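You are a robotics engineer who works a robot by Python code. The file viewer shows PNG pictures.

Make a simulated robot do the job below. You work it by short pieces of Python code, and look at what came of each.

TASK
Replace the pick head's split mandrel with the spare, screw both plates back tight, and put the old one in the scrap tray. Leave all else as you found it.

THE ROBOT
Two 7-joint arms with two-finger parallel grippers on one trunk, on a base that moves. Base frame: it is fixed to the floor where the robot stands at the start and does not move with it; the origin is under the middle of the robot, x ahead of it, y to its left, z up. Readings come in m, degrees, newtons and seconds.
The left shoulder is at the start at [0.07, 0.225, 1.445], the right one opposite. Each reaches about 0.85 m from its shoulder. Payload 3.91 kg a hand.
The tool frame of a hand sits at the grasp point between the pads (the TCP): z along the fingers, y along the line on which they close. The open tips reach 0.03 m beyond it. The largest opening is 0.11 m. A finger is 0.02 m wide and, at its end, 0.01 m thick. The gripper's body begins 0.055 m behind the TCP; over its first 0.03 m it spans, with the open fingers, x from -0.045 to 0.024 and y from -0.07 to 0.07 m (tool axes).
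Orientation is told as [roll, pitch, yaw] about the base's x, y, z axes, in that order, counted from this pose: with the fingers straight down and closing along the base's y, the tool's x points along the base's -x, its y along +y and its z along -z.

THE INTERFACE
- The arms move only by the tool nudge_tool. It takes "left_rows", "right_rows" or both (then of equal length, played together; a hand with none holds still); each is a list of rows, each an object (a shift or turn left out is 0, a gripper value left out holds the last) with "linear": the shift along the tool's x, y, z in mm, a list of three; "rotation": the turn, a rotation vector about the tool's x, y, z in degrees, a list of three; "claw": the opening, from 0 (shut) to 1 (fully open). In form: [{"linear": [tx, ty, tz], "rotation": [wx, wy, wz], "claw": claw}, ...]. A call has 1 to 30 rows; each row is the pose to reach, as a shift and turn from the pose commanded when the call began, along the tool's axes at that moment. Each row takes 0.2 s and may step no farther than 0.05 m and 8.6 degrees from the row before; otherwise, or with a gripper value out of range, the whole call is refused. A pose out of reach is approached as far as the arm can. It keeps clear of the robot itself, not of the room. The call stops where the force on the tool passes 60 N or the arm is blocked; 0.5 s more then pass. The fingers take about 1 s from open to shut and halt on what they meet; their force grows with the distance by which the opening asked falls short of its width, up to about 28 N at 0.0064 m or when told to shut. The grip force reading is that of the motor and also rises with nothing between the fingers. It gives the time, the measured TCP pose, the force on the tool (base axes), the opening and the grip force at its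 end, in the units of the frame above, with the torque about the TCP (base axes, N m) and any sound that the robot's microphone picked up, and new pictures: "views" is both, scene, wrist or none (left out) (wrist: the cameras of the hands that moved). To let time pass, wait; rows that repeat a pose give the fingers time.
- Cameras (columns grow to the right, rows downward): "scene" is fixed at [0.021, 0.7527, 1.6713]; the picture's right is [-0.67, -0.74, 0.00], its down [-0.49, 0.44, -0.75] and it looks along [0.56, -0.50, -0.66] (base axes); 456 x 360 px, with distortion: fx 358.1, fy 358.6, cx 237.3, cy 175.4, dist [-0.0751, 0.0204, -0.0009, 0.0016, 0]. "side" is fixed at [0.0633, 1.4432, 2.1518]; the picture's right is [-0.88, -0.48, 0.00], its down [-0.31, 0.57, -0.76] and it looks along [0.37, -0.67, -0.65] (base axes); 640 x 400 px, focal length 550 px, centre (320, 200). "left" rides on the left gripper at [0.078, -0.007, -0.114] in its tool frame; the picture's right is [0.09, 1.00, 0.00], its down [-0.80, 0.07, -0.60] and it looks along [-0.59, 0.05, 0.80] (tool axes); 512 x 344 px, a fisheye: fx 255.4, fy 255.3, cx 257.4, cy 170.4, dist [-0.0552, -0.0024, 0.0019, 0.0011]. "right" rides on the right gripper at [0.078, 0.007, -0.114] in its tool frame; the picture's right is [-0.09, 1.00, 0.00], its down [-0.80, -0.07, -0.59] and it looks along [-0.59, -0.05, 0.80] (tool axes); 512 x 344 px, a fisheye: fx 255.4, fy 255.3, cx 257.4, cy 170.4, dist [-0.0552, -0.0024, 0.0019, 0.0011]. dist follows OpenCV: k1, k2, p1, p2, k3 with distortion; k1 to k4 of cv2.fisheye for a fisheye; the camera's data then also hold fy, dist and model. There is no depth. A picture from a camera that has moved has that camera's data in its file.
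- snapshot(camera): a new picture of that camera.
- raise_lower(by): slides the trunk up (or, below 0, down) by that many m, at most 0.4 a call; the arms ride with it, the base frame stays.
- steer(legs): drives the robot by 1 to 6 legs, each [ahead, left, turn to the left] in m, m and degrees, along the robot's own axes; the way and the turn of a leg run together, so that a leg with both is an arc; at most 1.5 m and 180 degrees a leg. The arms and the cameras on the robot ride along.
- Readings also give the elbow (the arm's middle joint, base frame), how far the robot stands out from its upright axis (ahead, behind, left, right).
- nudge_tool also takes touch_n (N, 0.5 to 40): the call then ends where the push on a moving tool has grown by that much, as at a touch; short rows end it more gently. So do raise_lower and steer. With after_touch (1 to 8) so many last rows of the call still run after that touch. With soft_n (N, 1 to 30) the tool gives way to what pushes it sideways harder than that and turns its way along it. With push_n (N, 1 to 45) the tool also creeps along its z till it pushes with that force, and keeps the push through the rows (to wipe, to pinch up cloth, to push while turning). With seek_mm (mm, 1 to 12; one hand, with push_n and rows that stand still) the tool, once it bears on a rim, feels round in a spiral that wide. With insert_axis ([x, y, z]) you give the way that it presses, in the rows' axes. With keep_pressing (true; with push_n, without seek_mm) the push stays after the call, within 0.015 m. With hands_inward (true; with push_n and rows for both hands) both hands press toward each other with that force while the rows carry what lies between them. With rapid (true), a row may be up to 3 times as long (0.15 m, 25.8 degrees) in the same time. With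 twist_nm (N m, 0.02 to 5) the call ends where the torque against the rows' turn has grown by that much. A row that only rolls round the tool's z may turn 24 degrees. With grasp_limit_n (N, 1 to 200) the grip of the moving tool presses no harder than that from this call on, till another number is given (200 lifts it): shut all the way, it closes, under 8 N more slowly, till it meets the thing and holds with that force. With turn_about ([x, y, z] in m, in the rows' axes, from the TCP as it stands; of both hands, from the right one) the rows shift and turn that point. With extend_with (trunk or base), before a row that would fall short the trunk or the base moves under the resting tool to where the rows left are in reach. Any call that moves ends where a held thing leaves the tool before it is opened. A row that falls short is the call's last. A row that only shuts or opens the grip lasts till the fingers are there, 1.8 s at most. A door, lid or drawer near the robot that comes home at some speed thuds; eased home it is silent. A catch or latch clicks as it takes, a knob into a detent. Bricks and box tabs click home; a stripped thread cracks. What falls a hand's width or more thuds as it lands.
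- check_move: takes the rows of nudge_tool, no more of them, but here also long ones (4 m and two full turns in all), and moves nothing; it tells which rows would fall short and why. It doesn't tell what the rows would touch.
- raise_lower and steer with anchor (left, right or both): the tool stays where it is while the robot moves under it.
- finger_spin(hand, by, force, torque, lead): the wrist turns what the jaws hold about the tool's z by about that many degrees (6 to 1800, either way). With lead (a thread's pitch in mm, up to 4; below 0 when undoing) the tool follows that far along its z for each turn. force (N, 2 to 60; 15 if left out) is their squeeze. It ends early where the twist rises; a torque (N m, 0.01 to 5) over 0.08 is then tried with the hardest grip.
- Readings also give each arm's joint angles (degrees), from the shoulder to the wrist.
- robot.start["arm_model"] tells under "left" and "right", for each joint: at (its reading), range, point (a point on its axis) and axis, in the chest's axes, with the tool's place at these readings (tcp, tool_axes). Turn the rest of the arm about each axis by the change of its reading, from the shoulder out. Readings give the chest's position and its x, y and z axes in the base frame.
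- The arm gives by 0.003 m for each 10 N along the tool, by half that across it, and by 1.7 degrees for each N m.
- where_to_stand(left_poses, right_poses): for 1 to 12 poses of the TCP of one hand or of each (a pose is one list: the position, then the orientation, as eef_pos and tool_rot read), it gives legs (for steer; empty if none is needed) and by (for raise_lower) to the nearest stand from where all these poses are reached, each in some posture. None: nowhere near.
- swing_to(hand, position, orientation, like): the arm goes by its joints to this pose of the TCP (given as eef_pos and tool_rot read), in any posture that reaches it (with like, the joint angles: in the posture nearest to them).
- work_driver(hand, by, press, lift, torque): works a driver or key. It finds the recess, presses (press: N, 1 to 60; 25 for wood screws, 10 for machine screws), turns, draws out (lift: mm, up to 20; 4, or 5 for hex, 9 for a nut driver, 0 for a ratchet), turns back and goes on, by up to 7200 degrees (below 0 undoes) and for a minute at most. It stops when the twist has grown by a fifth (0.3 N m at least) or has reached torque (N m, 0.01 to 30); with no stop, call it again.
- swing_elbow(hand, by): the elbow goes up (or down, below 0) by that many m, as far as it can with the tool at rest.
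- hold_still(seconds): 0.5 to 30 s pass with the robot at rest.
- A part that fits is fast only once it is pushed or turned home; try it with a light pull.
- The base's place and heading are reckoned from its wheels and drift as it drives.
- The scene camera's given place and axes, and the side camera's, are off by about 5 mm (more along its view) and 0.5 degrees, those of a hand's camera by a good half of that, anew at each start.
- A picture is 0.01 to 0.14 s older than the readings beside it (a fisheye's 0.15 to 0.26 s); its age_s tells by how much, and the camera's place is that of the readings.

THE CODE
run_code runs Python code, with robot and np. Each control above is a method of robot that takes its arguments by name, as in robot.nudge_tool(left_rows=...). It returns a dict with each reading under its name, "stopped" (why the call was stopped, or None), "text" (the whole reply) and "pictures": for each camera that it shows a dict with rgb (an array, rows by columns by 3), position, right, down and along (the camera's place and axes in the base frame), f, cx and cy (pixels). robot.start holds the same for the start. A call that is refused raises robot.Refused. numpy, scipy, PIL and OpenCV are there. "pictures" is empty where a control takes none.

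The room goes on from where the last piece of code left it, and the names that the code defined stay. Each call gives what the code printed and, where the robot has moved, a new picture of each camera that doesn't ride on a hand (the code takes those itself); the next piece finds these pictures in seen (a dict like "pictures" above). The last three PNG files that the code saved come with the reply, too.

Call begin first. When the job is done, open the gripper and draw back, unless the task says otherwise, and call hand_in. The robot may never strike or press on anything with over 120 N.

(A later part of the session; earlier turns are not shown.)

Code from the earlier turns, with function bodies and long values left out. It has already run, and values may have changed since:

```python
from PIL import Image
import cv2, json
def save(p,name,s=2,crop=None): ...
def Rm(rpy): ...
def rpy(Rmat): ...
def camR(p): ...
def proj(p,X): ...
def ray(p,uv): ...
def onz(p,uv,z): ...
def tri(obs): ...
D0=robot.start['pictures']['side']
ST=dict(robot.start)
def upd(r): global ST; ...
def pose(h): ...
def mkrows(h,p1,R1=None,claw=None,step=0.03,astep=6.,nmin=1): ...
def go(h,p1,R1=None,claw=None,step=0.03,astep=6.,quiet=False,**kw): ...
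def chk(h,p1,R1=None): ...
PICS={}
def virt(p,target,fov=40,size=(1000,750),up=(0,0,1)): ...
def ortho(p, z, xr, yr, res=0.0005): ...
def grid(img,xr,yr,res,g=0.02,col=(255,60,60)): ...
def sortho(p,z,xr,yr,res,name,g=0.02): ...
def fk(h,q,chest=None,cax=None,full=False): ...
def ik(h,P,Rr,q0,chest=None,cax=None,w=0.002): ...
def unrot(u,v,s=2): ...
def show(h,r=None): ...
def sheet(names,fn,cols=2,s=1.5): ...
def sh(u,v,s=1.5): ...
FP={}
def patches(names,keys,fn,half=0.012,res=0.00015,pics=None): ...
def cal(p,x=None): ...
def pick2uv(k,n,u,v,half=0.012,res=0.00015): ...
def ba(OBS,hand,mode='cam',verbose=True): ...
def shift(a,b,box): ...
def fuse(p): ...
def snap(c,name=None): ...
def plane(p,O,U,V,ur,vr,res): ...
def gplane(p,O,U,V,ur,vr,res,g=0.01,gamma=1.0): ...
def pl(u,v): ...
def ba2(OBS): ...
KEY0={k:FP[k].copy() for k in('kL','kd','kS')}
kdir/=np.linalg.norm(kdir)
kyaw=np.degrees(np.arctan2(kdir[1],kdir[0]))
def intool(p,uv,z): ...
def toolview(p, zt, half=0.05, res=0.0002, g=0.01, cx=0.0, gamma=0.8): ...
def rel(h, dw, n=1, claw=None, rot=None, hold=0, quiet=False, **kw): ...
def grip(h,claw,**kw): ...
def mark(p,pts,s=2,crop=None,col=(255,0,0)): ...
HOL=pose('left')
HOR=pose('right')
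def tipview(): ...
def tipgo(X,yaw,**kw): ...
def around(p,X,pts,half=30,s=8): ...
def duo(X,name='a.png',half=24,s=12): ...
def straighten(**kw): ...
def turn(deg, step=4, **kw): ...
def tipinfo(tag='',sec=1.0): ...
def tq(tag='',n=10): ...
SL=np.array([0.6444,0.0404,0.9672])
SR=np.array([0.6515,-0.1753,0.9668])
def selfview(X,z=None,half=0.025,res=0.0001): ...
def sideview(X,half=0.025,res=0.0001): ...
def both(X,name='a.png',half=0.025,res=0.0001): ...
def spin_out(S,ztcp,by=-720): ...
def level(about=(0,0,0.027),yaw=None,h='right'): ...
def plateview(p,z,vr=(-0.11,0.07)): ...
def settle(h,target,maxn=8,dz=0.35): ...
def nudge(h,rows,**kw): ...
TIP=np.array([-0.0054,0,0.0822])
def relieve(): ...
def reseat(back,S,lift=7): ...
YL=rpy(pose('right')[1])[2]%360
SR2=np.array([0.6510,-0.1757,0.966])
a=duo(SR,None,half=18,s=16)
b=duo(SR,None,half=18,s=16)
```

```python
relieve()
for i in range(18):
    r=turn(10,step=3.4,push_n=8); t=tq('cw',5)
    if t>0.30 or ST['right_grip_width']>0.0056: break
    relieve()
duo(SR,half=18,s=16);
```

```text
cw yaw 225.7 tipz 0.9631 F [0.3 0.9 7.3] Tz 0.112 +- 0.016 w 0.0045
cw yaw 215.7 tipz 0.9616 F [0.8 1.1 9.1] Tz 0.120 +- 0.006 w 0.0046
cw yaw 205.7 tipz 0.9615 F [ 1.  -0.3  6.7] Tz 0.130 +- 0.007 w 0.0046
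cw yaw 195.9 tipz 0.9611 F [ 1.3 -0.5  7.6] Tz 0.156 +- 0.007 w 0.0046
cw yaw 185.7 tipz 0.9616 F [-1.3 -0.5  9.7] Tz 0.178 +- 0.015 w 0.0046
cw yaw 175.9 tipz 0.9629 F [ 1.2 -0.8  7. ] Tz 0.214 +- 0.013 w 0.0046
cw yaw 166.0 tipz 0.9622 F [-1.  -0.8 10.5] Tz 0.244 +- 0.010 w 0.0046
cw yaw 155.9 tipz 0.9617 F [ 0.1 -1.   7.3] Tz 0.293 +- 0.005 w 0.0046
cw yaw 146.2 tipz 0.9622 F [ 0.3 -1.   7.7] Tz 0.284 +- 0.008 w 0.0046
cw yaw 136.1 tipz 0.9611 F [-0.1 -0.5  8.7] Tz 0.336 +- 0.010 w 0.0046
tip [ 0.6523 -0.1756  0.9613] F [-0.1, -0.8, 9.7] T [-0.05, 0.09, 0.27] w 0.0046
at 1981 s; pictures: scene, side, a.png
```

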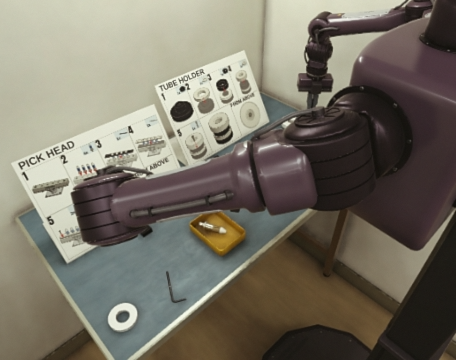

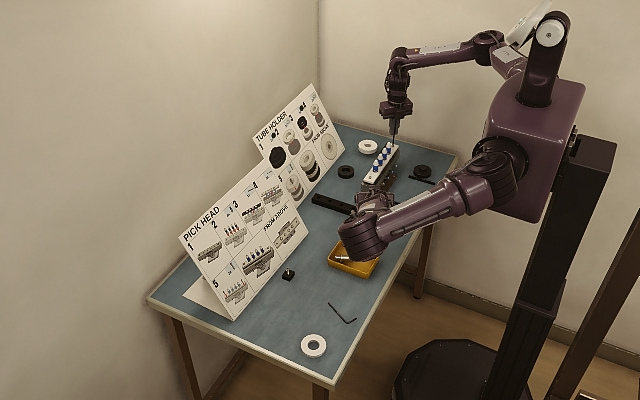

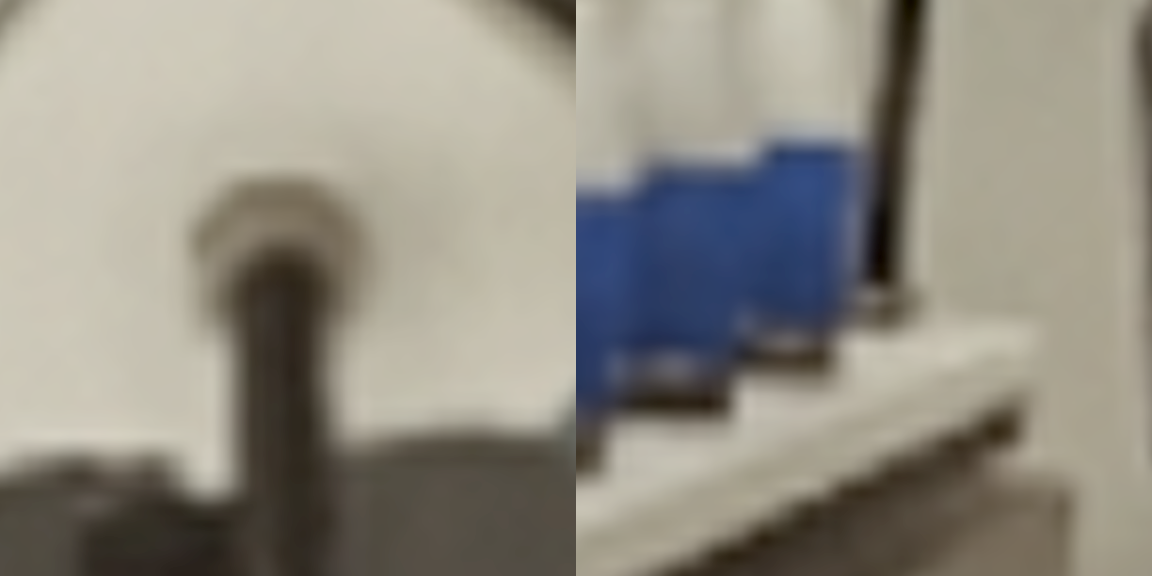

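```python
tprev=0.33
for i in range(8):
    r=turn(10,step=2.5,push_n=8); t=tq('cw',6)
    if t>0.45 or ST['right_grip_width']>0.0052 or t<tprev-0.05: break
    tprev=max(t,tprev); relieve()
duo(SR,half=18,s=16);
```

```text
cw yaw 126.4 tipz 0.9620 F [ 0. -1.  8.] Tz 0.379 +- 0.009 w 0.0047
cw yaw 116.2 tipz 0.9627 F [ 0.6 -1.1  7.1] Tz 0.382 +- 0.013 w 0.005
cw yaw 106.1 tipz 0.9625 F [-0.9 -0.1  7.8] Tz 0.417 +- 0.006 w 0.0053
tip [ 0.6522 -0.1759  0.9616] F [-1.0, 0.4, 7.6] T [-0.13, 0.2, 0.4] w 0.0048
at 1998 s; pictures: scene, side, a.png
```

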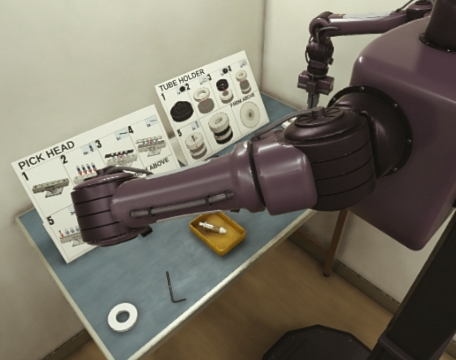

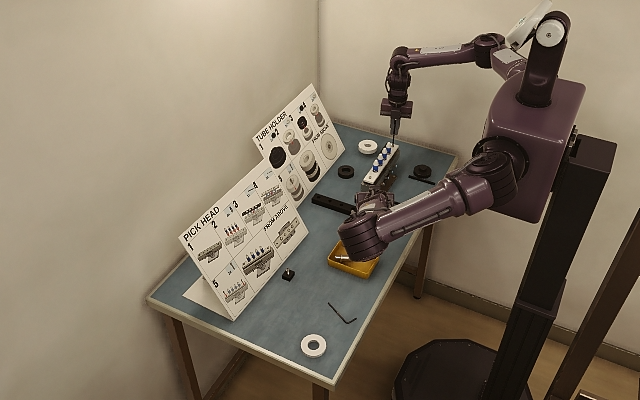

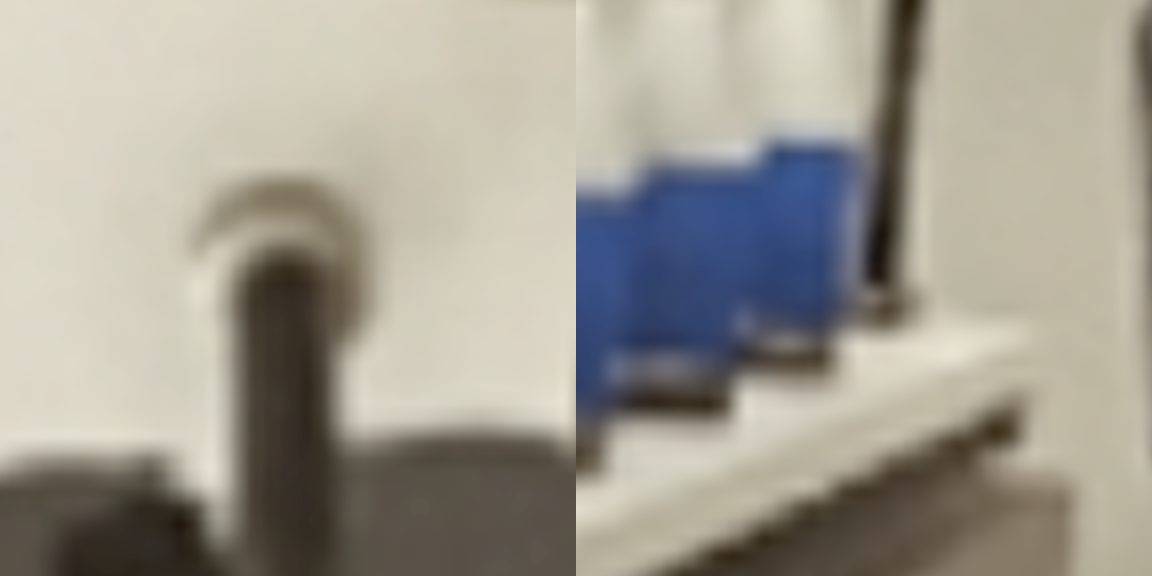

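```python
for i in range(4):
    turn(-3,step=1.5); t=tq('unload',3)
    if t<0.06: break
YR=rpy(pose('right')[1])[2]%360; print('right hex yaw',YR)
rel('right',[0,0,15],5,quiet=True)
tipgo(SR+[0,0,0.065],YR,quiet=True)
tipgo(SL+[0,0,0.065],YL+121,astep=8,quiet=True)
SL2=np.array([0.6443,0.0401,0.966])
tipgo(SL2+[0,0,0.012],YL+121,step=0.01,quiet=True)
rel('right',[0,0,-9],8,hold=1,quiet=True)
for i in range(3):
    p=snap('right'); d=(SL2-(p['tcp']+p['R']@TIP))*1000; print('off',d); d[2]=0
    if np.linalg.norm(d)<0.9: break
    rel('right',d*0.6,1,hold=1,quiet=True)
duo(SL,half=18,s=16);
```

```text
unload yaw 108.8 tipz 0.9625 F [-0.8 -0.1  7. ] Tz 0.203 +- 0.014 w 0.0048
unload yaw 111.7 tipz 0.9624 F [-1.1 -0.7  9.5] Tz 0.013 +- 0.010 w 0.0047
right hex yaw 111.70000000000002
off [-1.1874  0.9568 -2.1993]
off [-0.1789  0.3137 -2.625 ]
tip [0.6445 0.0398 0.9685] F [-0.7, -0.2, 0.5] T [-0.03, 0.01, 0.0] w 0.0047
at 2015 s; pictures: scene, side, a.png
```

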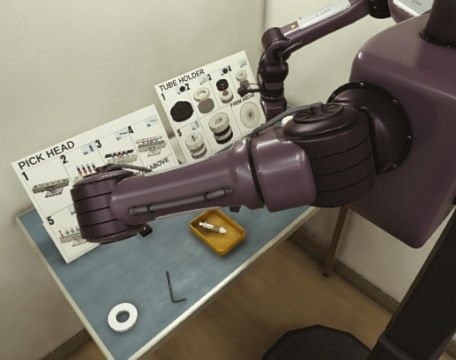

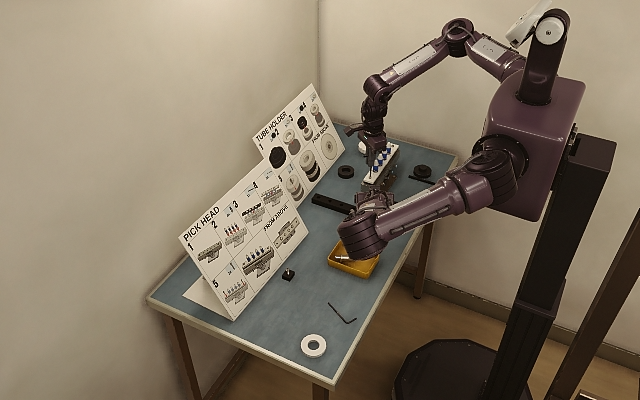

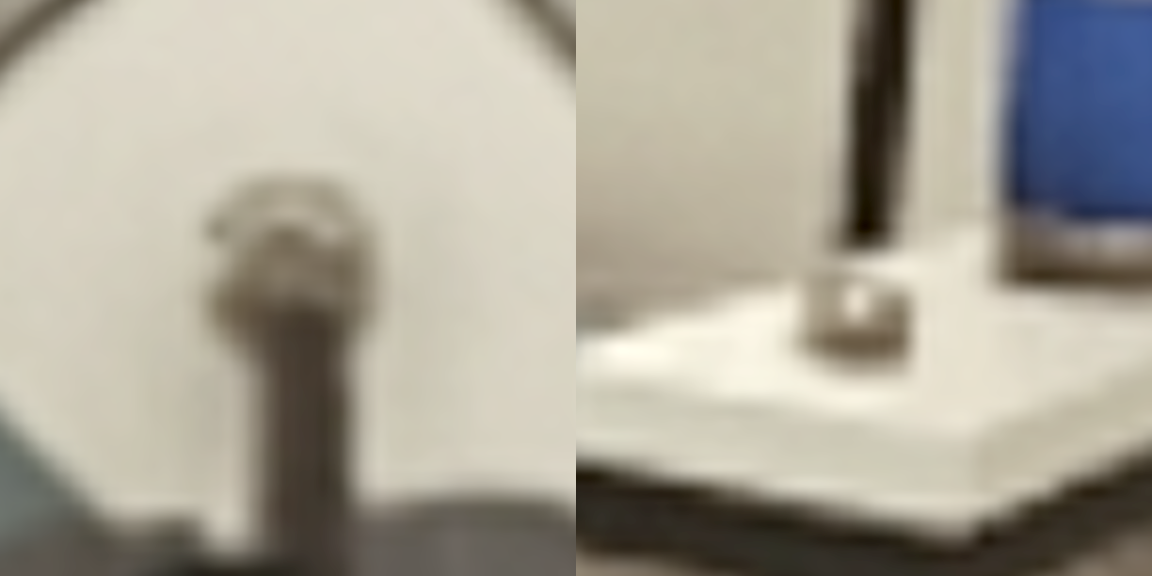

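```python
TIP=np.array([-0.0063,0,0.0820])
r=nudge('right',[{'linear':[1.1,-0.4,0]}]*2+[{'linear':[1.1,-0.4,0.6*i]} for i in range(1,15)],touch_n=3); print(r['stopped'])
nudge('right',[{}]*6,push_n=4); X,F,T=tipinfo('down')
for d in (-4,8,-8,8):
    if X[2]<0.9635: break
    relieve(); turn(d,step=2,push_n=5); X,F,T=tipinfo('wig')
duo(SL,half=18,s=16);
```

```text
stopped in row 15 (right hand): the force on the tool changed by as much as was asked; the commanded pose now lies on the row's line, as far along as the tool got
down tip [0.6447 0.0394 0.9618] rot [-0.1, -0.2, -124.8] F [-3.   0.7  4.7] Ttip [-0.032 -0.014 -0.011] w 0.0047
tip [0.6444 0.0398 0.9625] F [-3.6, -0.8, 4.2] T [-0.02, 0.22, 0.01] w 0.0047
at 2022 s; pictures: scene, side, a.png
```

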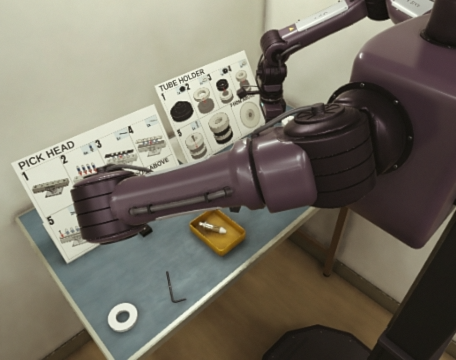

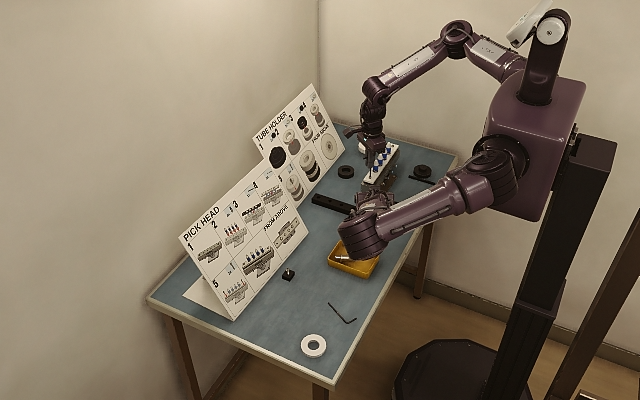

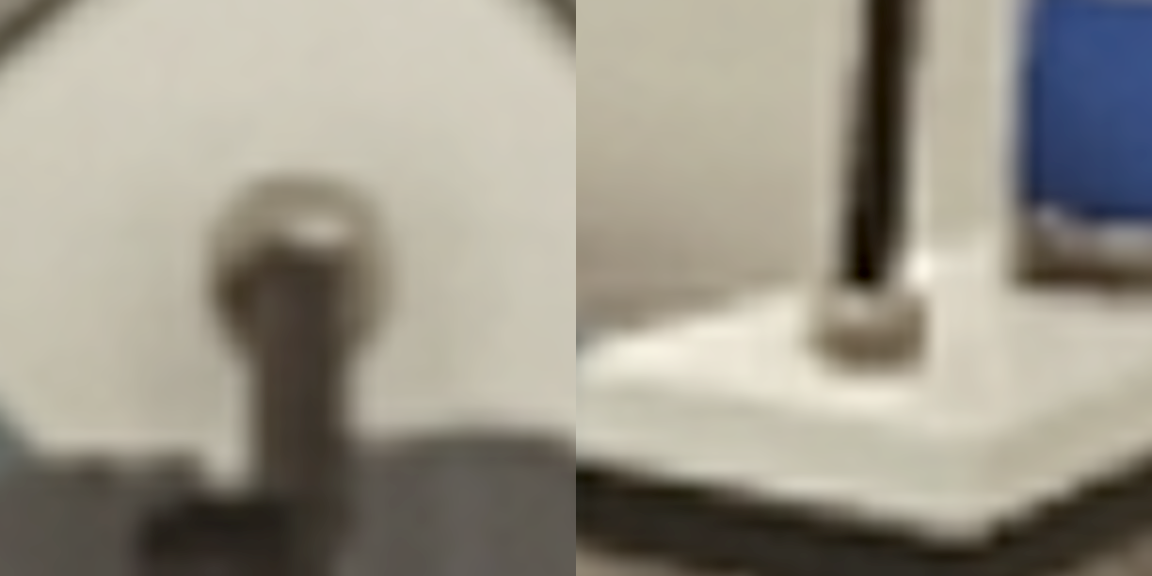

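```python
relieve(); relieve()
tprev=0
for i in range(16):
    r=turn(10,step=2.5,push_n=8); t=tq('cw',5)
    if t>0.41 or ST['right_grip_width']>0.0052 or t<tprev-0.06: break
    tprev=max(t,tprev); relieve()
duo(SL,half=18,s=16);
```

```text
cw yaw 225.2 tipz 0.9619 F [-0.6 -0.5  7.4] Tz 0.163 +- 0.008 w 0.0048
cw yaw 215.6 tipz 0.9614 F [-0.5 -0.   7.2] Tz 0.194 +- 0.017 w 0.0048
cw yaw 205.3 tipz 0.9622 F [-0.1 -0.4  7.7] Tz 0.190 +- 0.011 w 0.0048
cw yaw 195.6 tipz 0.9623 F [-0.4 -0.3  7.4] Tz 0.191 +- 0.008 w 0.0048
cw yaw 185.4 tipz 0.9625 F [-1.2 -0.4  7.1] Tz 0.232 +- 0.010 w 0.0048
cw yaw 175.5 tipz 0.9621 F [-0.9  0.4  7.4] Tz 0.250 +- 0.006 w 0.0045
cw yaw 165.5 tipz 0.9617 F [-0.6 -0.   9.3] Tz 0.269 +- 0.019 w 0.0047
cw yaw 155.5 tipz 0.9630 F [0.  0.1 6.9] Tz 0.311 +- 0.012 w 0.0047
cw yaw 145.7 tipz 0.9623 F [ 0.2 -0.1  7.4] Tz 0.360 +- 0.014 w 0.0047
cw yaw 135.7 tipz 0.9619 F [ 0.4 -0.6  7.4] Tz 0.367 +- 0.009 w 0.005
cw yaw 126.0 tipz 0.9617 F [1.3 0.7 6.8] Tz 0.474 +- 0.012 w 0.0065
tip [0.6445 0.0396 0.9618] F [1.4, -0.4, 6.8] T [-0.27, 0.17, 0.46] w 0.0065
at 2084 s; pictures: scene, side, a.png
```

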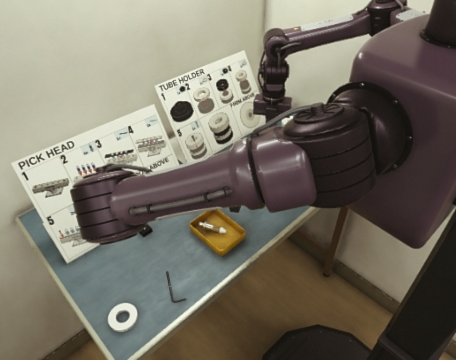

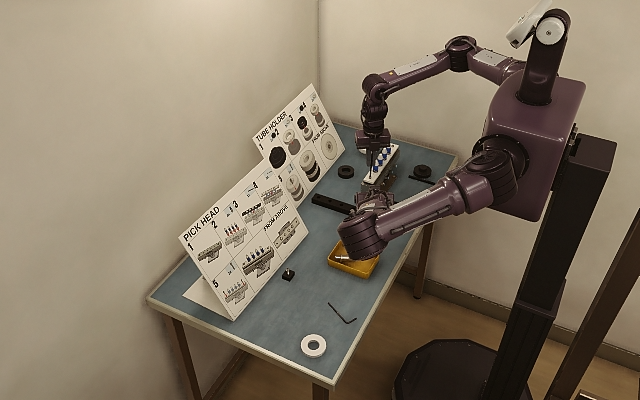

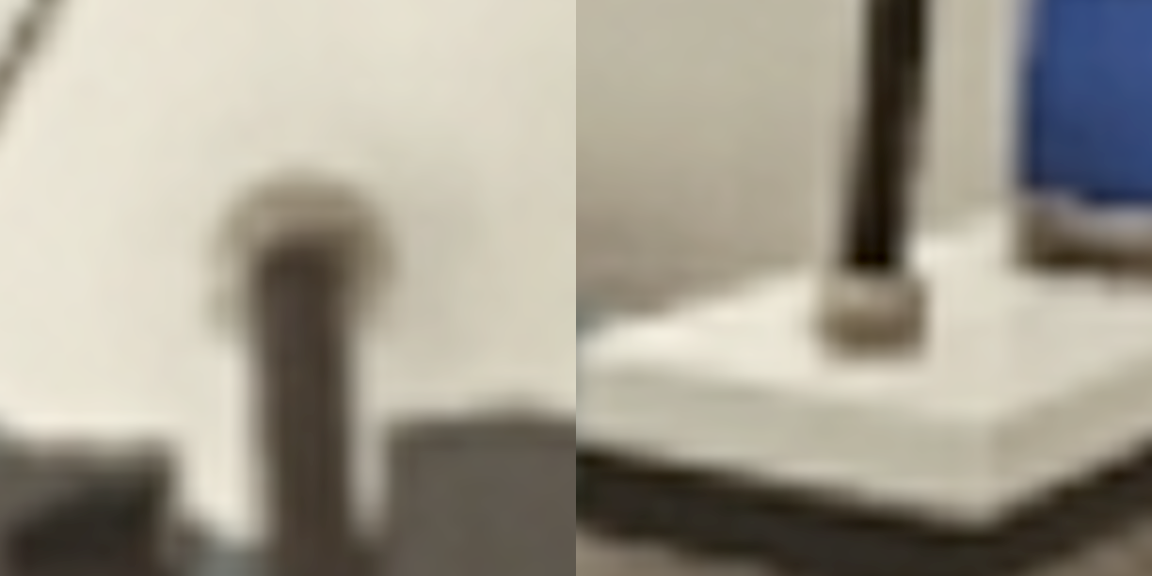

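```python
for i in range(8):
    turn(-3,step=1.5); t=tq('unload',3)
    if t<0.06: break
rel('right',[0,0,15],5,quiet=True)
Y=rpy(pose('right')[1])[2]%360
tipgo(SL+[0,0,0.065],Y,quiet=True)
p=snap('right'); tipim=mark(p,[p['tcp']+p['R']@TIP],6,(210,90,310,186))
tipgo(SR+[0,0,0.065],YR+122,astep=8,quiet=True)
tipgo(SR2+[0,0,0.012],YR+122,step=0.01,quiet=True)
rel('right',[0,0,-9],8,hold=1,quiet=True)
for i in range(3):
    p=snap('right'); d=(SR2-(p['tcp']+p['R']@TIP))*1000; print('off',d); d[2]=0
    if np.linalg.norm(d)<0.9: break
    rel('right',d*0.6,1,hold=1,quiet=True)
Image.fromarray(np.hstack([duo(SR,None,half=18,s=16),tipim])).save('a.png')
```

```text
unload yaw 128.7 tipz 0.9618 F [0.2 0.  7.2] Tz 0.458 +- 0.014 w 0.0055
unload yaw 131.6 tipz 0.9618 F [0.7 0.5 7.5] Tz 0.366 +- 0.012 w 0.0048
unload yaw 134.0 tipz 0.9611 F [ 0.3 -0.1  7.6] Tz 0.121 +- 0.005 w 0.0048
unload yaw 136.7 tipz 0.9611 F [-0.3 -0.1  7.6] Tz 0.001 +- 0.009 w 0.0047
off [ 1.3278 -0.7907 -2.3153]
off [ 0.1946 -0.428  -2.1382]
tip [ 0.6509 -0.1754  0.9681] F [0.4, 0.1, -0.4] T [0.0, 0.01, 0.04] w 0.0047
at 2105 s; pictures: scene, side, a.png
```

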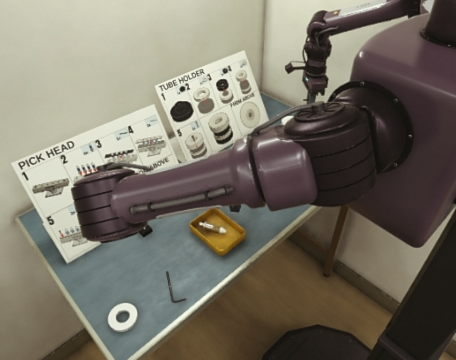

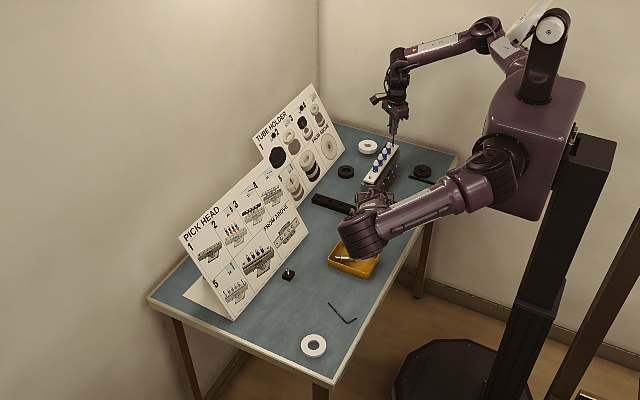

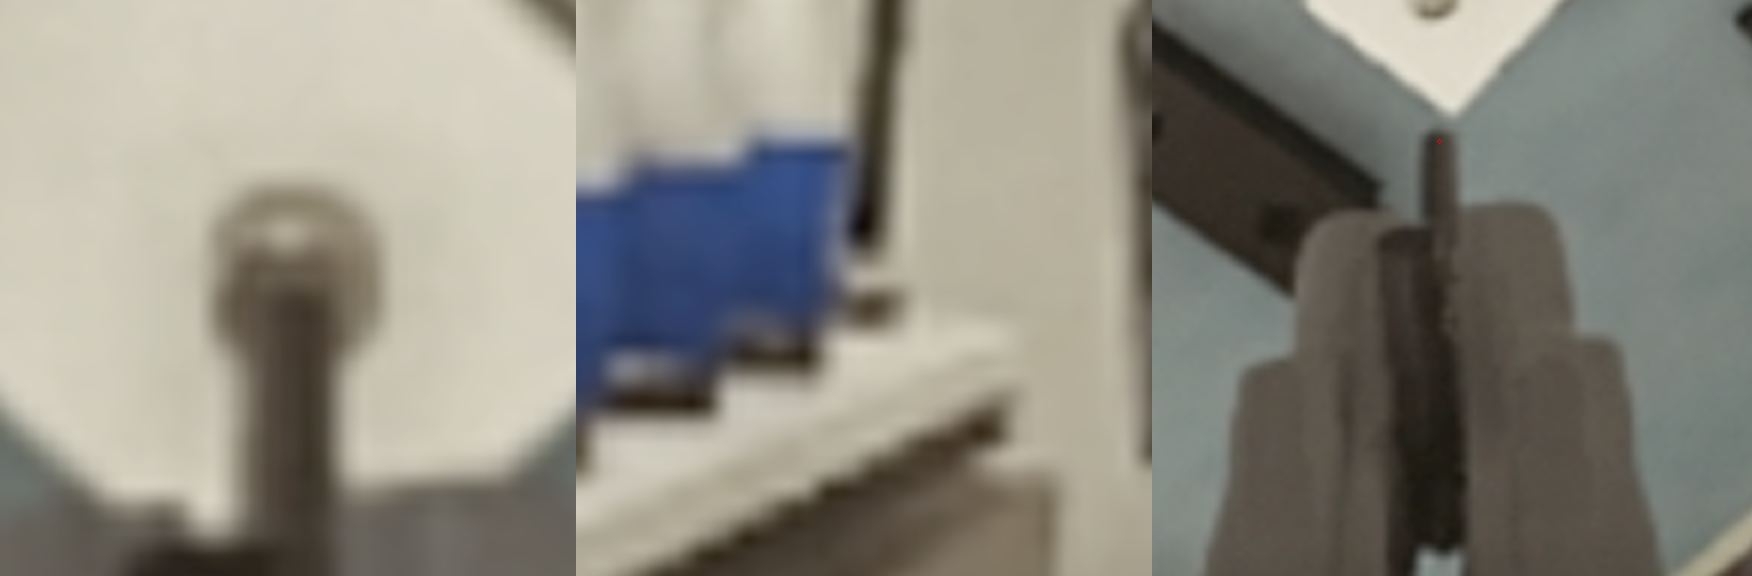

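```python
r=nudge('right',[{'linear':[0.2,0.3,0.6*i]} for i in range(0,15)],touch_n=3); print(r['stopped'])
nudge('right',[{}]*6,push_n=4); X,F,T=tipinfo('down')
for d in (-4,8,-8,8):
    if X[2]<0.9632: break
    relieve(); turn(d,step=2,push_n=5); X,F,T=tipinfo('wig')
if X[2]<0.9632:
    relieve()
    for i in range(10):
        r=turn(4,step=2,push_n=8); t=tq('cw',5)
        if t>0.44 or ST['right_grip_width']>0.0054: break
        relieve()
    for i in range(8):
        turn(-3,step=1.5); t=tq('unload',3)
        if t<0.06: break
```

```text
stopped in row 12 (right hand): the force on the tool changed by as much as was asked; the commanded pose now lies on the row's line, as far along as the tool got
down tip [ 0.65   -0.1752  0.9614] rot [0.0, -0.3, -125.9] F [-0.7 -1.3  4.7] Ttip [ 0.022 -0.076 -0.001] w 0.0047
cw yaw 230.1 tipz 0.9614 F [ 0.1 -2.2  6.8] Tz 0.119 +- 0.015 w 0.0047
cw yaw 226.8 tipz 0.9619 F [-1.8 -2.   9.8] Tz 0.383 +- 0.007 w 0.0047
cw yaw 223.1 tipz 0.9619 F [ 0.1 -0.8  6.2] Tz 0.494 +- 0.006 w 0.0057
unload yaw 225.9 tipz 0.9614 F [ 0.7 -1.2  6.9] Tz 0.399 +- 0.013 w 0.0051
unload yaw 228.3 tipz 0.9618 F [ 0.5 -1.6  7.5] Tz 0.204 +- 0.006 w 0.0045
unload yaw 231.1 tipz 0.9618 F [ 0.  -1.5  6.7] Tz 0.007 +- 0.008 w 0.0044
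at 2133 s; pictures: scene, side
```

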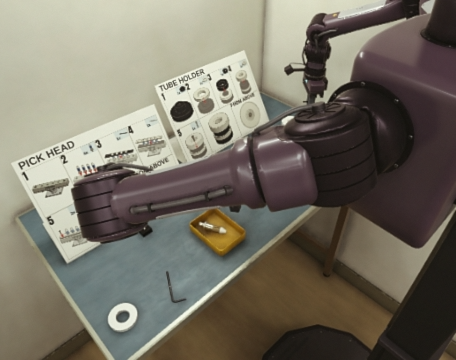

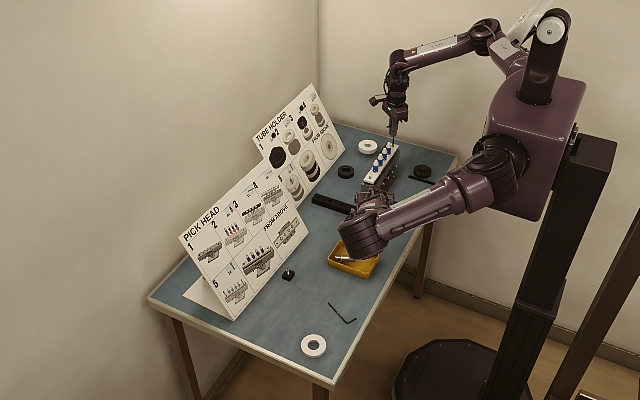

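```python
rel('right',[0,0,15],5,quiet=True)
tipgo(SR+[0,0,0.065],231,quiet=True)
Rl0=Rm([0,-90,-70])
go('left',HOL[0]-Rl0[:,2]*0.06,Rl0,claw=0.2,step=0.02)
tipgo([0.60,-0.08,1.04],200,astep=8,quiet=True)
go('right',HOR[0],[0,0,200],step=0.02)
def tipL():
    pL=snap('left'); pR=snap('right'); v=pL['R'].T@(pR['tcp']+pR['R']@TIP-pL['tcp'])*1000; print('tip in left',v); return v,pL,pR
v,pL,pR=tipL(); d=v-[25.7,0,50]
nudge('left',[{'linear':(d*i/5).tolist()} for i in (1,2,3,4,5,5)])
v,pL,pR=tipL(); d=v-[25.7,0,24.5]; d[:2]*=0.6
r=nudge('left',[{'linear':(d*i/6).tolist()} for i in (1,2,3,4,5,6,6)],touch_n=4); show('left',r)
v,pL,pR=tipL()
Image.fromarray(np.hstack([toolview(pL,0.0245,0.04,0.00012,0.005),cv2.resize(mark(pR,[],4,(200,60,320,180)),(667,667))])).save('a.png')
```

```text
left t 2138.1 pos [0.5237, 0.2669, 1.0514] rot [80.3, -89.8, -150.4] F [0.4, 0.3, 0.2] T [0.02, 0.0, -0.01] w 0.067 gf 0.0 stop None
    q [48.6, 52.8, -112.4, 100.0, 34.9, 28.5, 52.7] elb [0.3358, 0.6797, 1.2795] | [240.0, -130.0]
    !! stops so far: 1
right t 2144.5 pos [0.5578, 0.1878, 1.1093] rot [0.1, 0.1, -160.2] F [0.9, -0.3, -0.6] T [-0.01, -0.01, 0.01] w 0.0044 gf 28.1 stop None
    q [102.3, 18.3, -112.3, 102.2, -69.7, 7.3, -26.9] elb [0.4782, -0.0759, 1.4731] | [200.0, -160.0]
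    !! stops so far: 1
tip in left [24.7404 -1.5099 87.3884]
tip in left [26.7669 -1.2014 50.27  ]
left t 2149.7 pos [0.5447, 0.2075, 1.0515] rot [-108.0, -89.9, 37.7] F [0.1, -0.1, 0.2] T [-0.03, 0.0, -0.02] w 0.0225 gf 0.0 stop None
    q [48.8, 43.2, -110.0, 95.9, 33.1, 22.4, 53.7] elb [0.3612, 0.6432, 1.2621] | [240.0, -180.0]
    !! stops so far: 1
tip in left [24.3517 -0.9058 23.1232]
at 2151 s; pictures: scene, side, a.png
```

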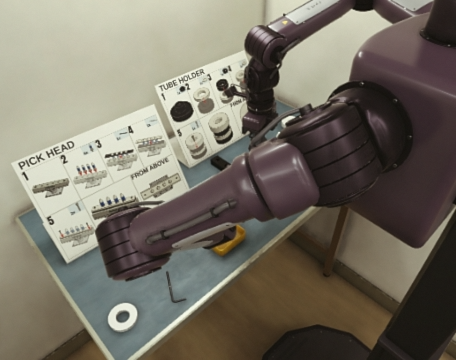

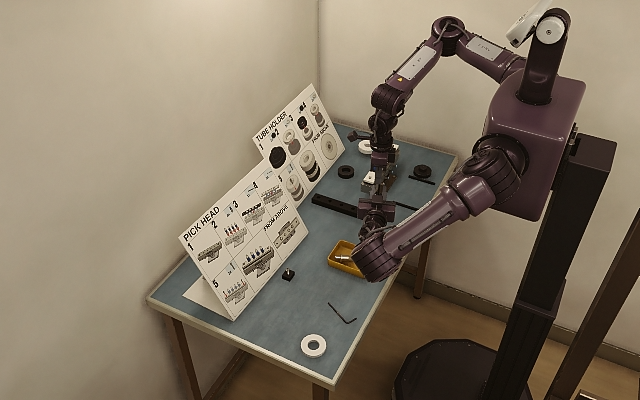

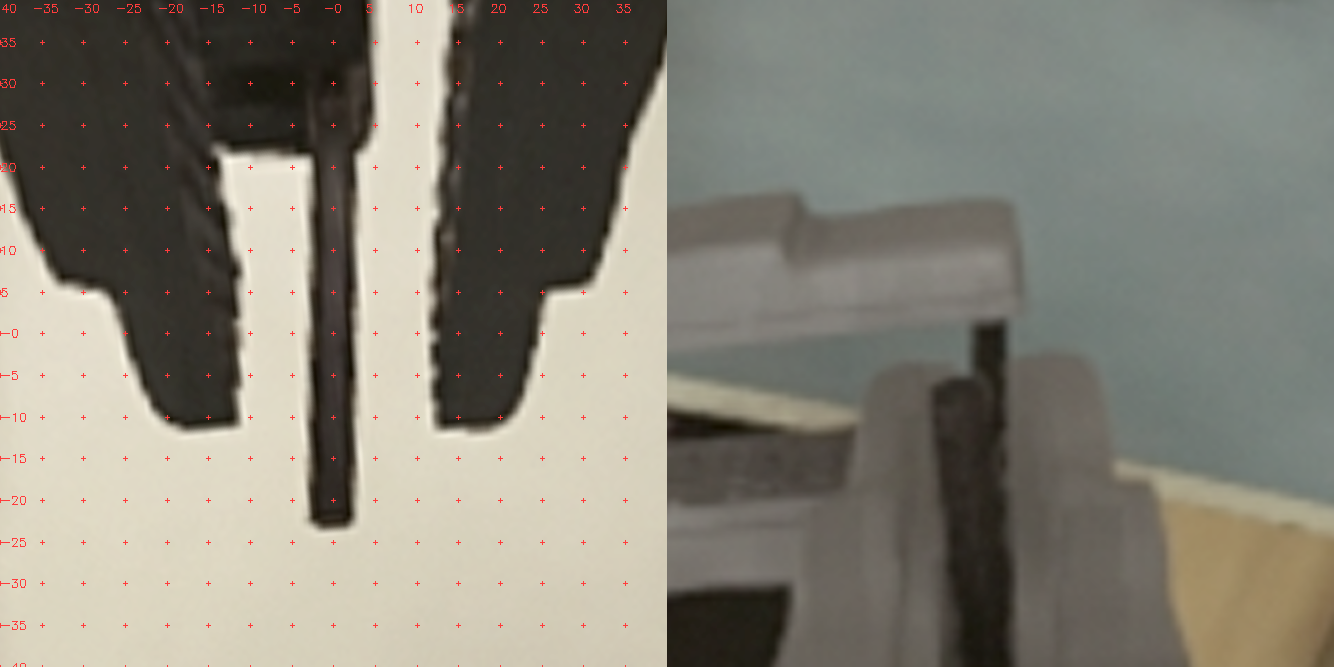

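```python
nudge('left',[{'linear':[-1,0.3,1],'claw':0.1}]*2)
grip('left',0.0,grasp_limit_n=16)
assert 0.003<ST['left_grip_width']<0.007
grip('right',0.25)
rel('right',[0,0,65],7,quiet=True)
go('right',[0.55,0.0,1.15],[0,0,130],astep=8,quiet=True)
go('right',[0.55,-0.10,1.10],[0,0,30],astep=8,claw=1.0)
G=KEY0['kL']+0.0245*kdir
go('left',[0.56,0.22,1.05],[0,0,-40],step=0.02,astep=4,quiet=True)
go('left',[G[0],G[1],1.0],[0,0,kyaw],step=0.015,astep=4,quiet=True)
go('left',[G[0],G[1],0.905],[0,0,kyaw],step=0.012)
p=snap('left'); 
Image.fromarray(toolview(p,0.024,0.08,0.0003)).save('a.png')
```

```text
left t 2153.2 pos [0.5441, 0.2064, 1.0526] rot [-68.3, -89.8, -1.7] F [0.4, -1.0, 1.5] T [0.07, -0.02, 0.0] w 0.005 gf 16.6 stop None
    q [49.0, 43.3, -109.9, 96.2, 32.8, 22.2, 53.6] elb [0.3609, 0.6449, 1.2588] | [240.0, -180.0]
    !! stops so far: 1
right t 2154.2 pos [0.557, 0.1882, 1.1084] rot [0.1, 0.1, -160.3] F [-1.1, 0.4, 0.4] T [0.01, -0.01, 0.02] w 0.0277 gf 0.0 stop None
    q [102.2, 18.3, -112.4, 102.0, -69.6, 7.4, -27.0] elb [0.4742, -0.0712, 1.4735] | [200.0, -160.0]
    !! stops so far: 1
right t 2162.6 pos [0.5489, -0.0985, 1.1022] rot [0.1, 0.1, 30.2] F [-0.5, 0.2, 0.6] T [-0.01, 0.01, 0.03] w 0.1098 gf 0.0 stop None
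    q [106.1, 66.0, -119.3, 109.6, -74.2, 1.2, 101.9] elb [0.3258, -0.2644, 1.4456] | [70.0, -280.0]
    !! stops so far: 1
left t 2171.9 pos [0.5836, 0.2115, 0.902] rot [0.0, -0.2, -26.2] F [-0.2, 0.5, 0.2] T [-0.03, 0.05, -0.03] w 0.005 gf 16.0 stop None
    q [72.1, 0.2, -115.1, 62.6, -59.5, -5.3, 128.8] elb [0.4731, 0.437, 1.3151] | [320.0, -160.0]
    !! stops so far: 1
at 2172 s; pictures: scene, side, a.png
```

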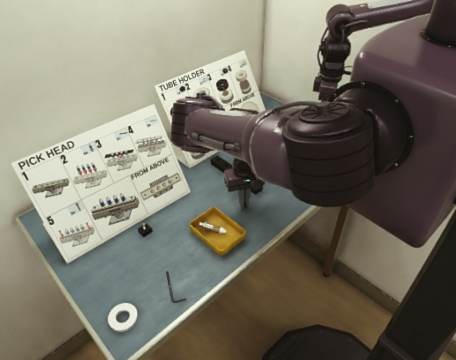

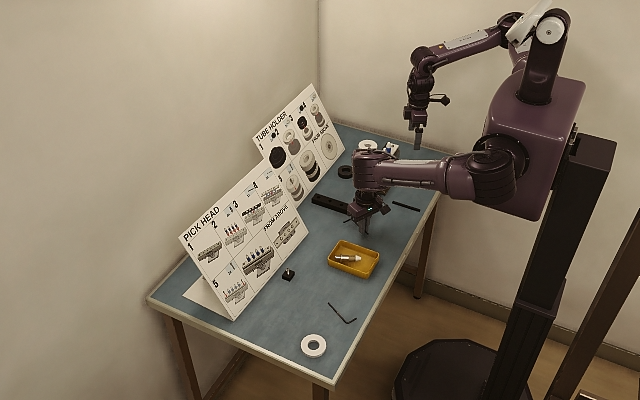

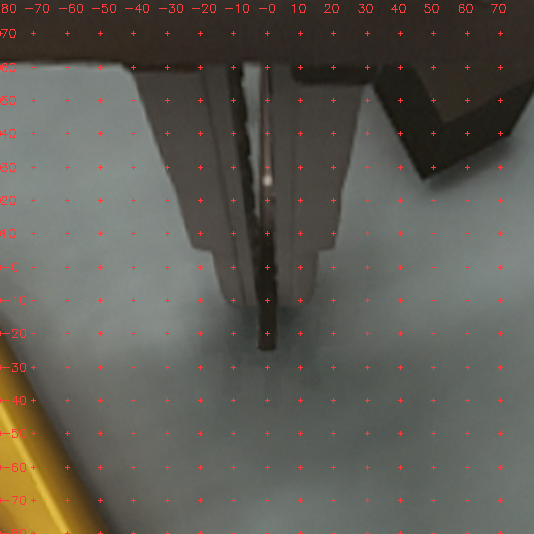

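```python
r=rel('left',[0,0,-16],20,touch_n=2.5)
r=nudge('left',[{'claw':0.12},{'claw':0.12},{'claw':0.2},{'claw':0.2}]); show('left',r)
rel('left',[0,0,60],6,quiet=True)
go('left',[0.60,0.27,1.03],[0,0,0],claw=1.0)
p=snap('left','kend')
xr,yr=(0.46,0.72),(0.10,0.42)
Image.fromarray(np.hstack([grid(ortho(cal(q),0.864,xr,yr,0.0005),xr,yr,0.0005,0.04) for q in(PICS['l1'],p)])).save('a.png')
go('right',[0.56,-0.06,1.07],[0,0,0],astep=8,quiet=True)
go('right',[0.56,-0.06,1.0],[0,-50,0])
p=snap('right','f2'); save(p['rgb'][::-1,::-1],'c.png',2)
U=FP['pRF']-FP['pLF']; U[2]=0; U/=np.linalg.norm(U); O=FP['pLF'].copy(); O[2]=0
Image.fromarray(np.vstack([gplane(cal(q),O,U,[0,0,1],(-0.02,0.27),(0.92,1.02),0.0002,0.01,0.7) for q in(PICS['f1'],p)])).save('b.png')
```

```text
left t 2176.7 pos [0.5836, 0.2113, 0.8891] rot [0.0, -0.2, -26.2] F [0.6, 0.0, 0.5] T [-0.03, 0.04, 0.03] w 0.005 gf 16.0 stop stopped in row 19 (left hand): the force on the tool changed by as much as was asked; the commanded pose now lies on the row's line, as far along as the tool got
    q [71.1, -1.0, -117.1, 60.2, -57.5, -4.4, 128.4] elb [0.4705, 0.4268, 1.3104] | [320.0, -160.0]
    !! stops so far: 1
    !! stopped in row 19 (left hand): the force on the tool changed by as much as was asked; the commanded pose now lies on the row's line, as far along as the tool got
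left t 2178.3 pos [0.5829, 0.21, 0.8908] rot [0.1, 0.0, -26.2] F [0.0, 0.5, 0.0] T [0.02, -0.01, 0.0] w 0.0217 gf 0.2 stop None
    q [71.0, -1.2, -117.0, 60.0, -57.8, -4.2, 128.4] elb [0.4703, 0.4304, 1.3111] | [320.0, -160.0]
    !! stops so far: 1
left t 2181.4 pos [0.6009, 0.2705, 1.0292] rot [-0.3, -0.2, 0.0] F [0.7, 0.0, -0.2] T [0.01, 0.01, 0.06] w 0.1095 gf 0.2 stop None
    q [82.1, 17.0, -102.6, 83.3, -73.8, -6.0, 156.3] elb [0.4801, 0.52, 1.3765] | [350.0, -20.0]
    !! stops so far: 1
right t 2185.4 pos [0.5621, -0.0611, 0.9995] rot [-0.7, -49.8, 0.8] F [0.8, -0.8, 0.5] T [-0.01, -0.01, -0.01] w 0.1098 gf 0.0 stop None
    q [65.0, 74.7, -125.3, 119.1, 26.1, -41.9, 80.7] elb [0.2723, -0.2791, 1.3609] | [90.0, -260.0]
    !! stops so far: 1
at 2186 s; pictures: scene, side, a.png, c.png, b.png
```

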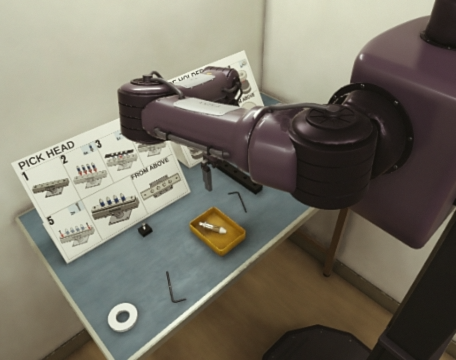

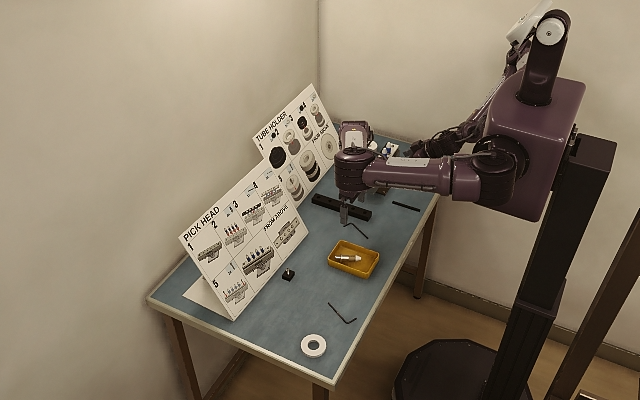

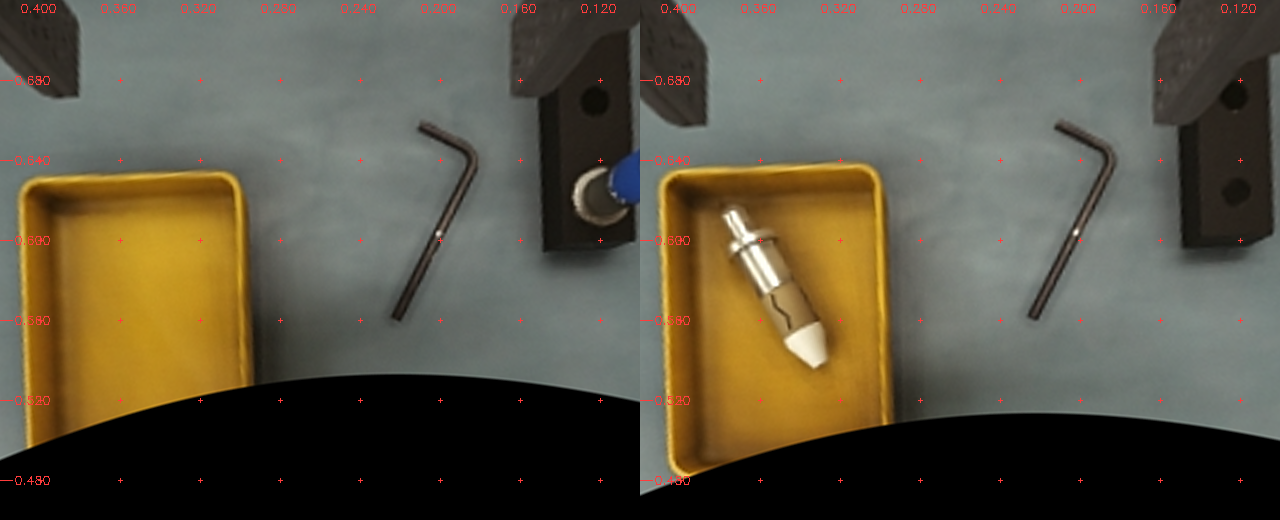

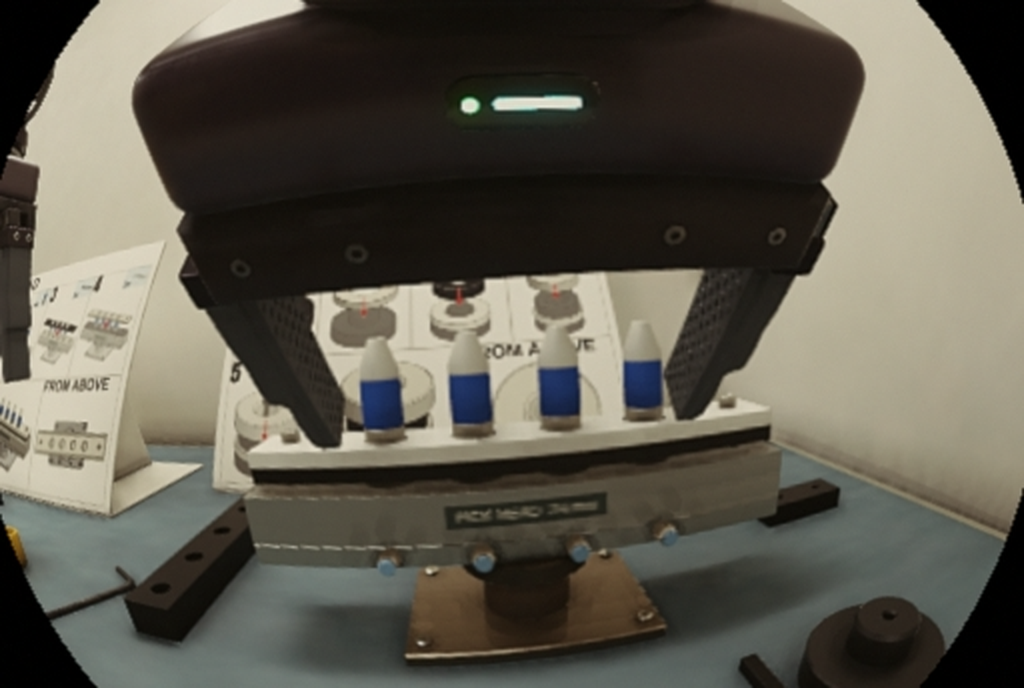

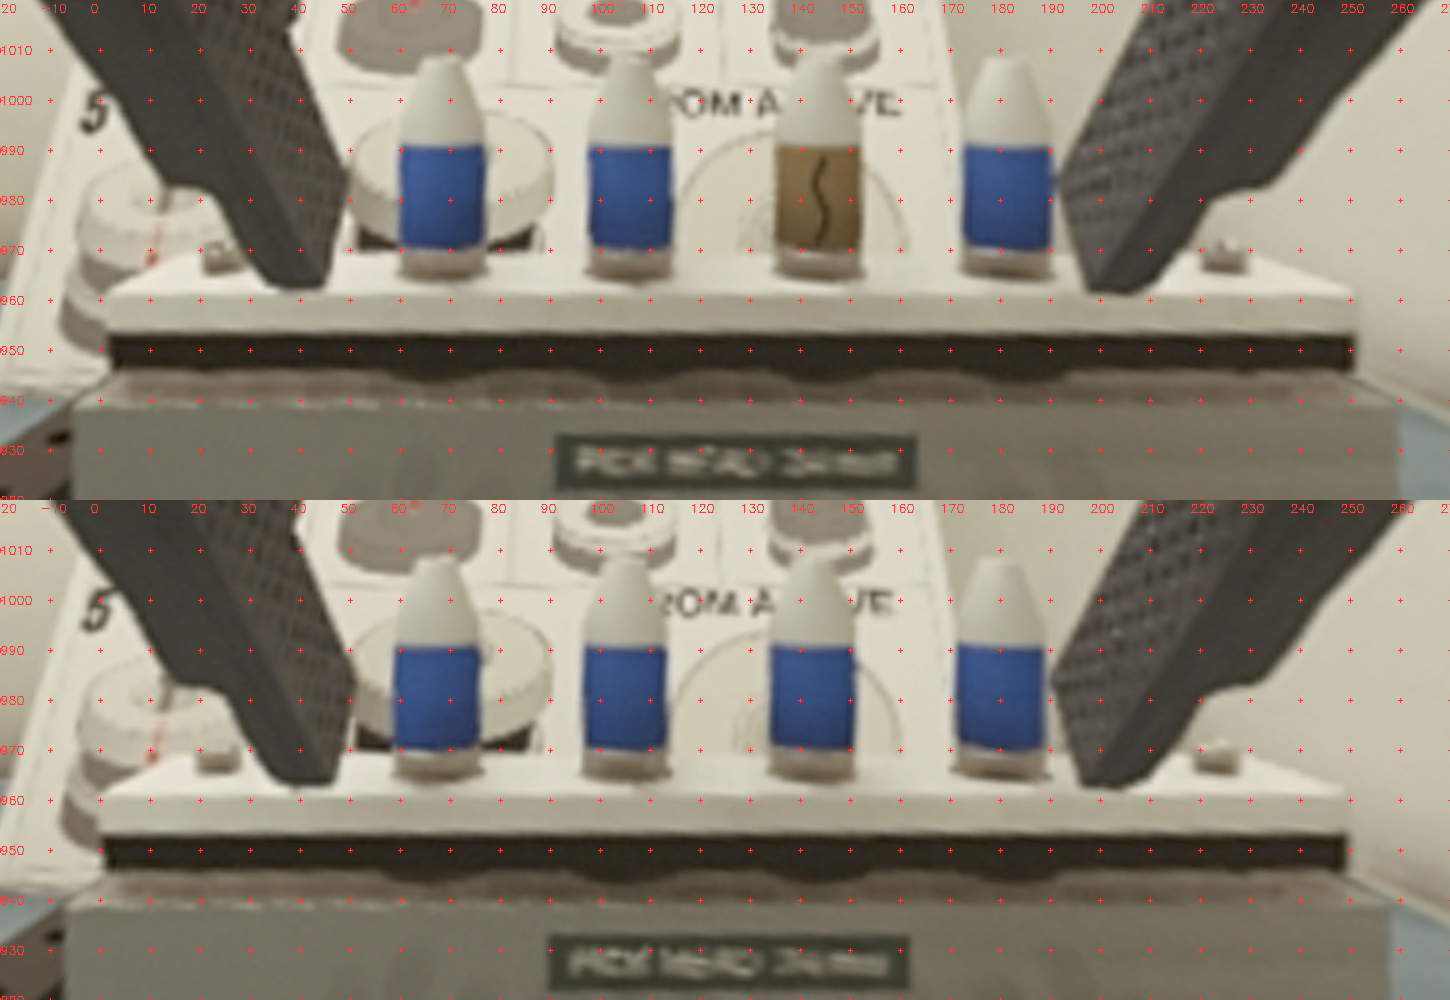

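```python
go('right',[0.55,-0.05,1.10],[0,-20,0],quiet=True)
go('right',[0.52,0.0,1.18],[0,0,20],claw=1.0)
go('left',[0.52,0.40,1.18],[0,0,-20],claw=1.0)
upd(robot.hold_still(seconds=3))
D1=snap('side')
Image.fromarray(np.hstack([cv2.resize(q['rgb'][70:390,140:470],None,fx=2.3,fy=2.3,interpolation=cv2.INTER_CUBIC) for q in(D0,D1)])).save('a.png')
p=snap('right'); save(p['rgb'][::-1,::-1],'b.png',2)
```

```text
right t 2188.8 pos [0.5196, -0.0005, 1.1796] rot [-0.1, -0.4, 20.1] F [-0.2, 0.6, -1.0] T [0.02, 0.0, 0.0] w 0.1098 gf 0.2 stop None
    q [109.4, 57.7, -106.6, 123.3, -84.1, 7.9, 134.6] elb [0.3587, -0.2414, 1.474] | [30.0, -310.0]
    !! stops so far: 1
left t 2191.1 pos [0.5201, 0.401, 1.1809] rot [0.0, 0.1, -19.8] F [-0.7, -0.5, 0.8] T [-0.01, -0.02, -0.03] w 0.1095 gf 0.0 stop None
    q [118.6, 45.3, -116.5, 123.2, -74.6, 13.4, 145.4] elb [0.3913, 0.6546, 1.5133] | [320.0, -30.0]
    !! stops so far: 1
at 2195 s; pictures: scene, side, a.png, b.png
```

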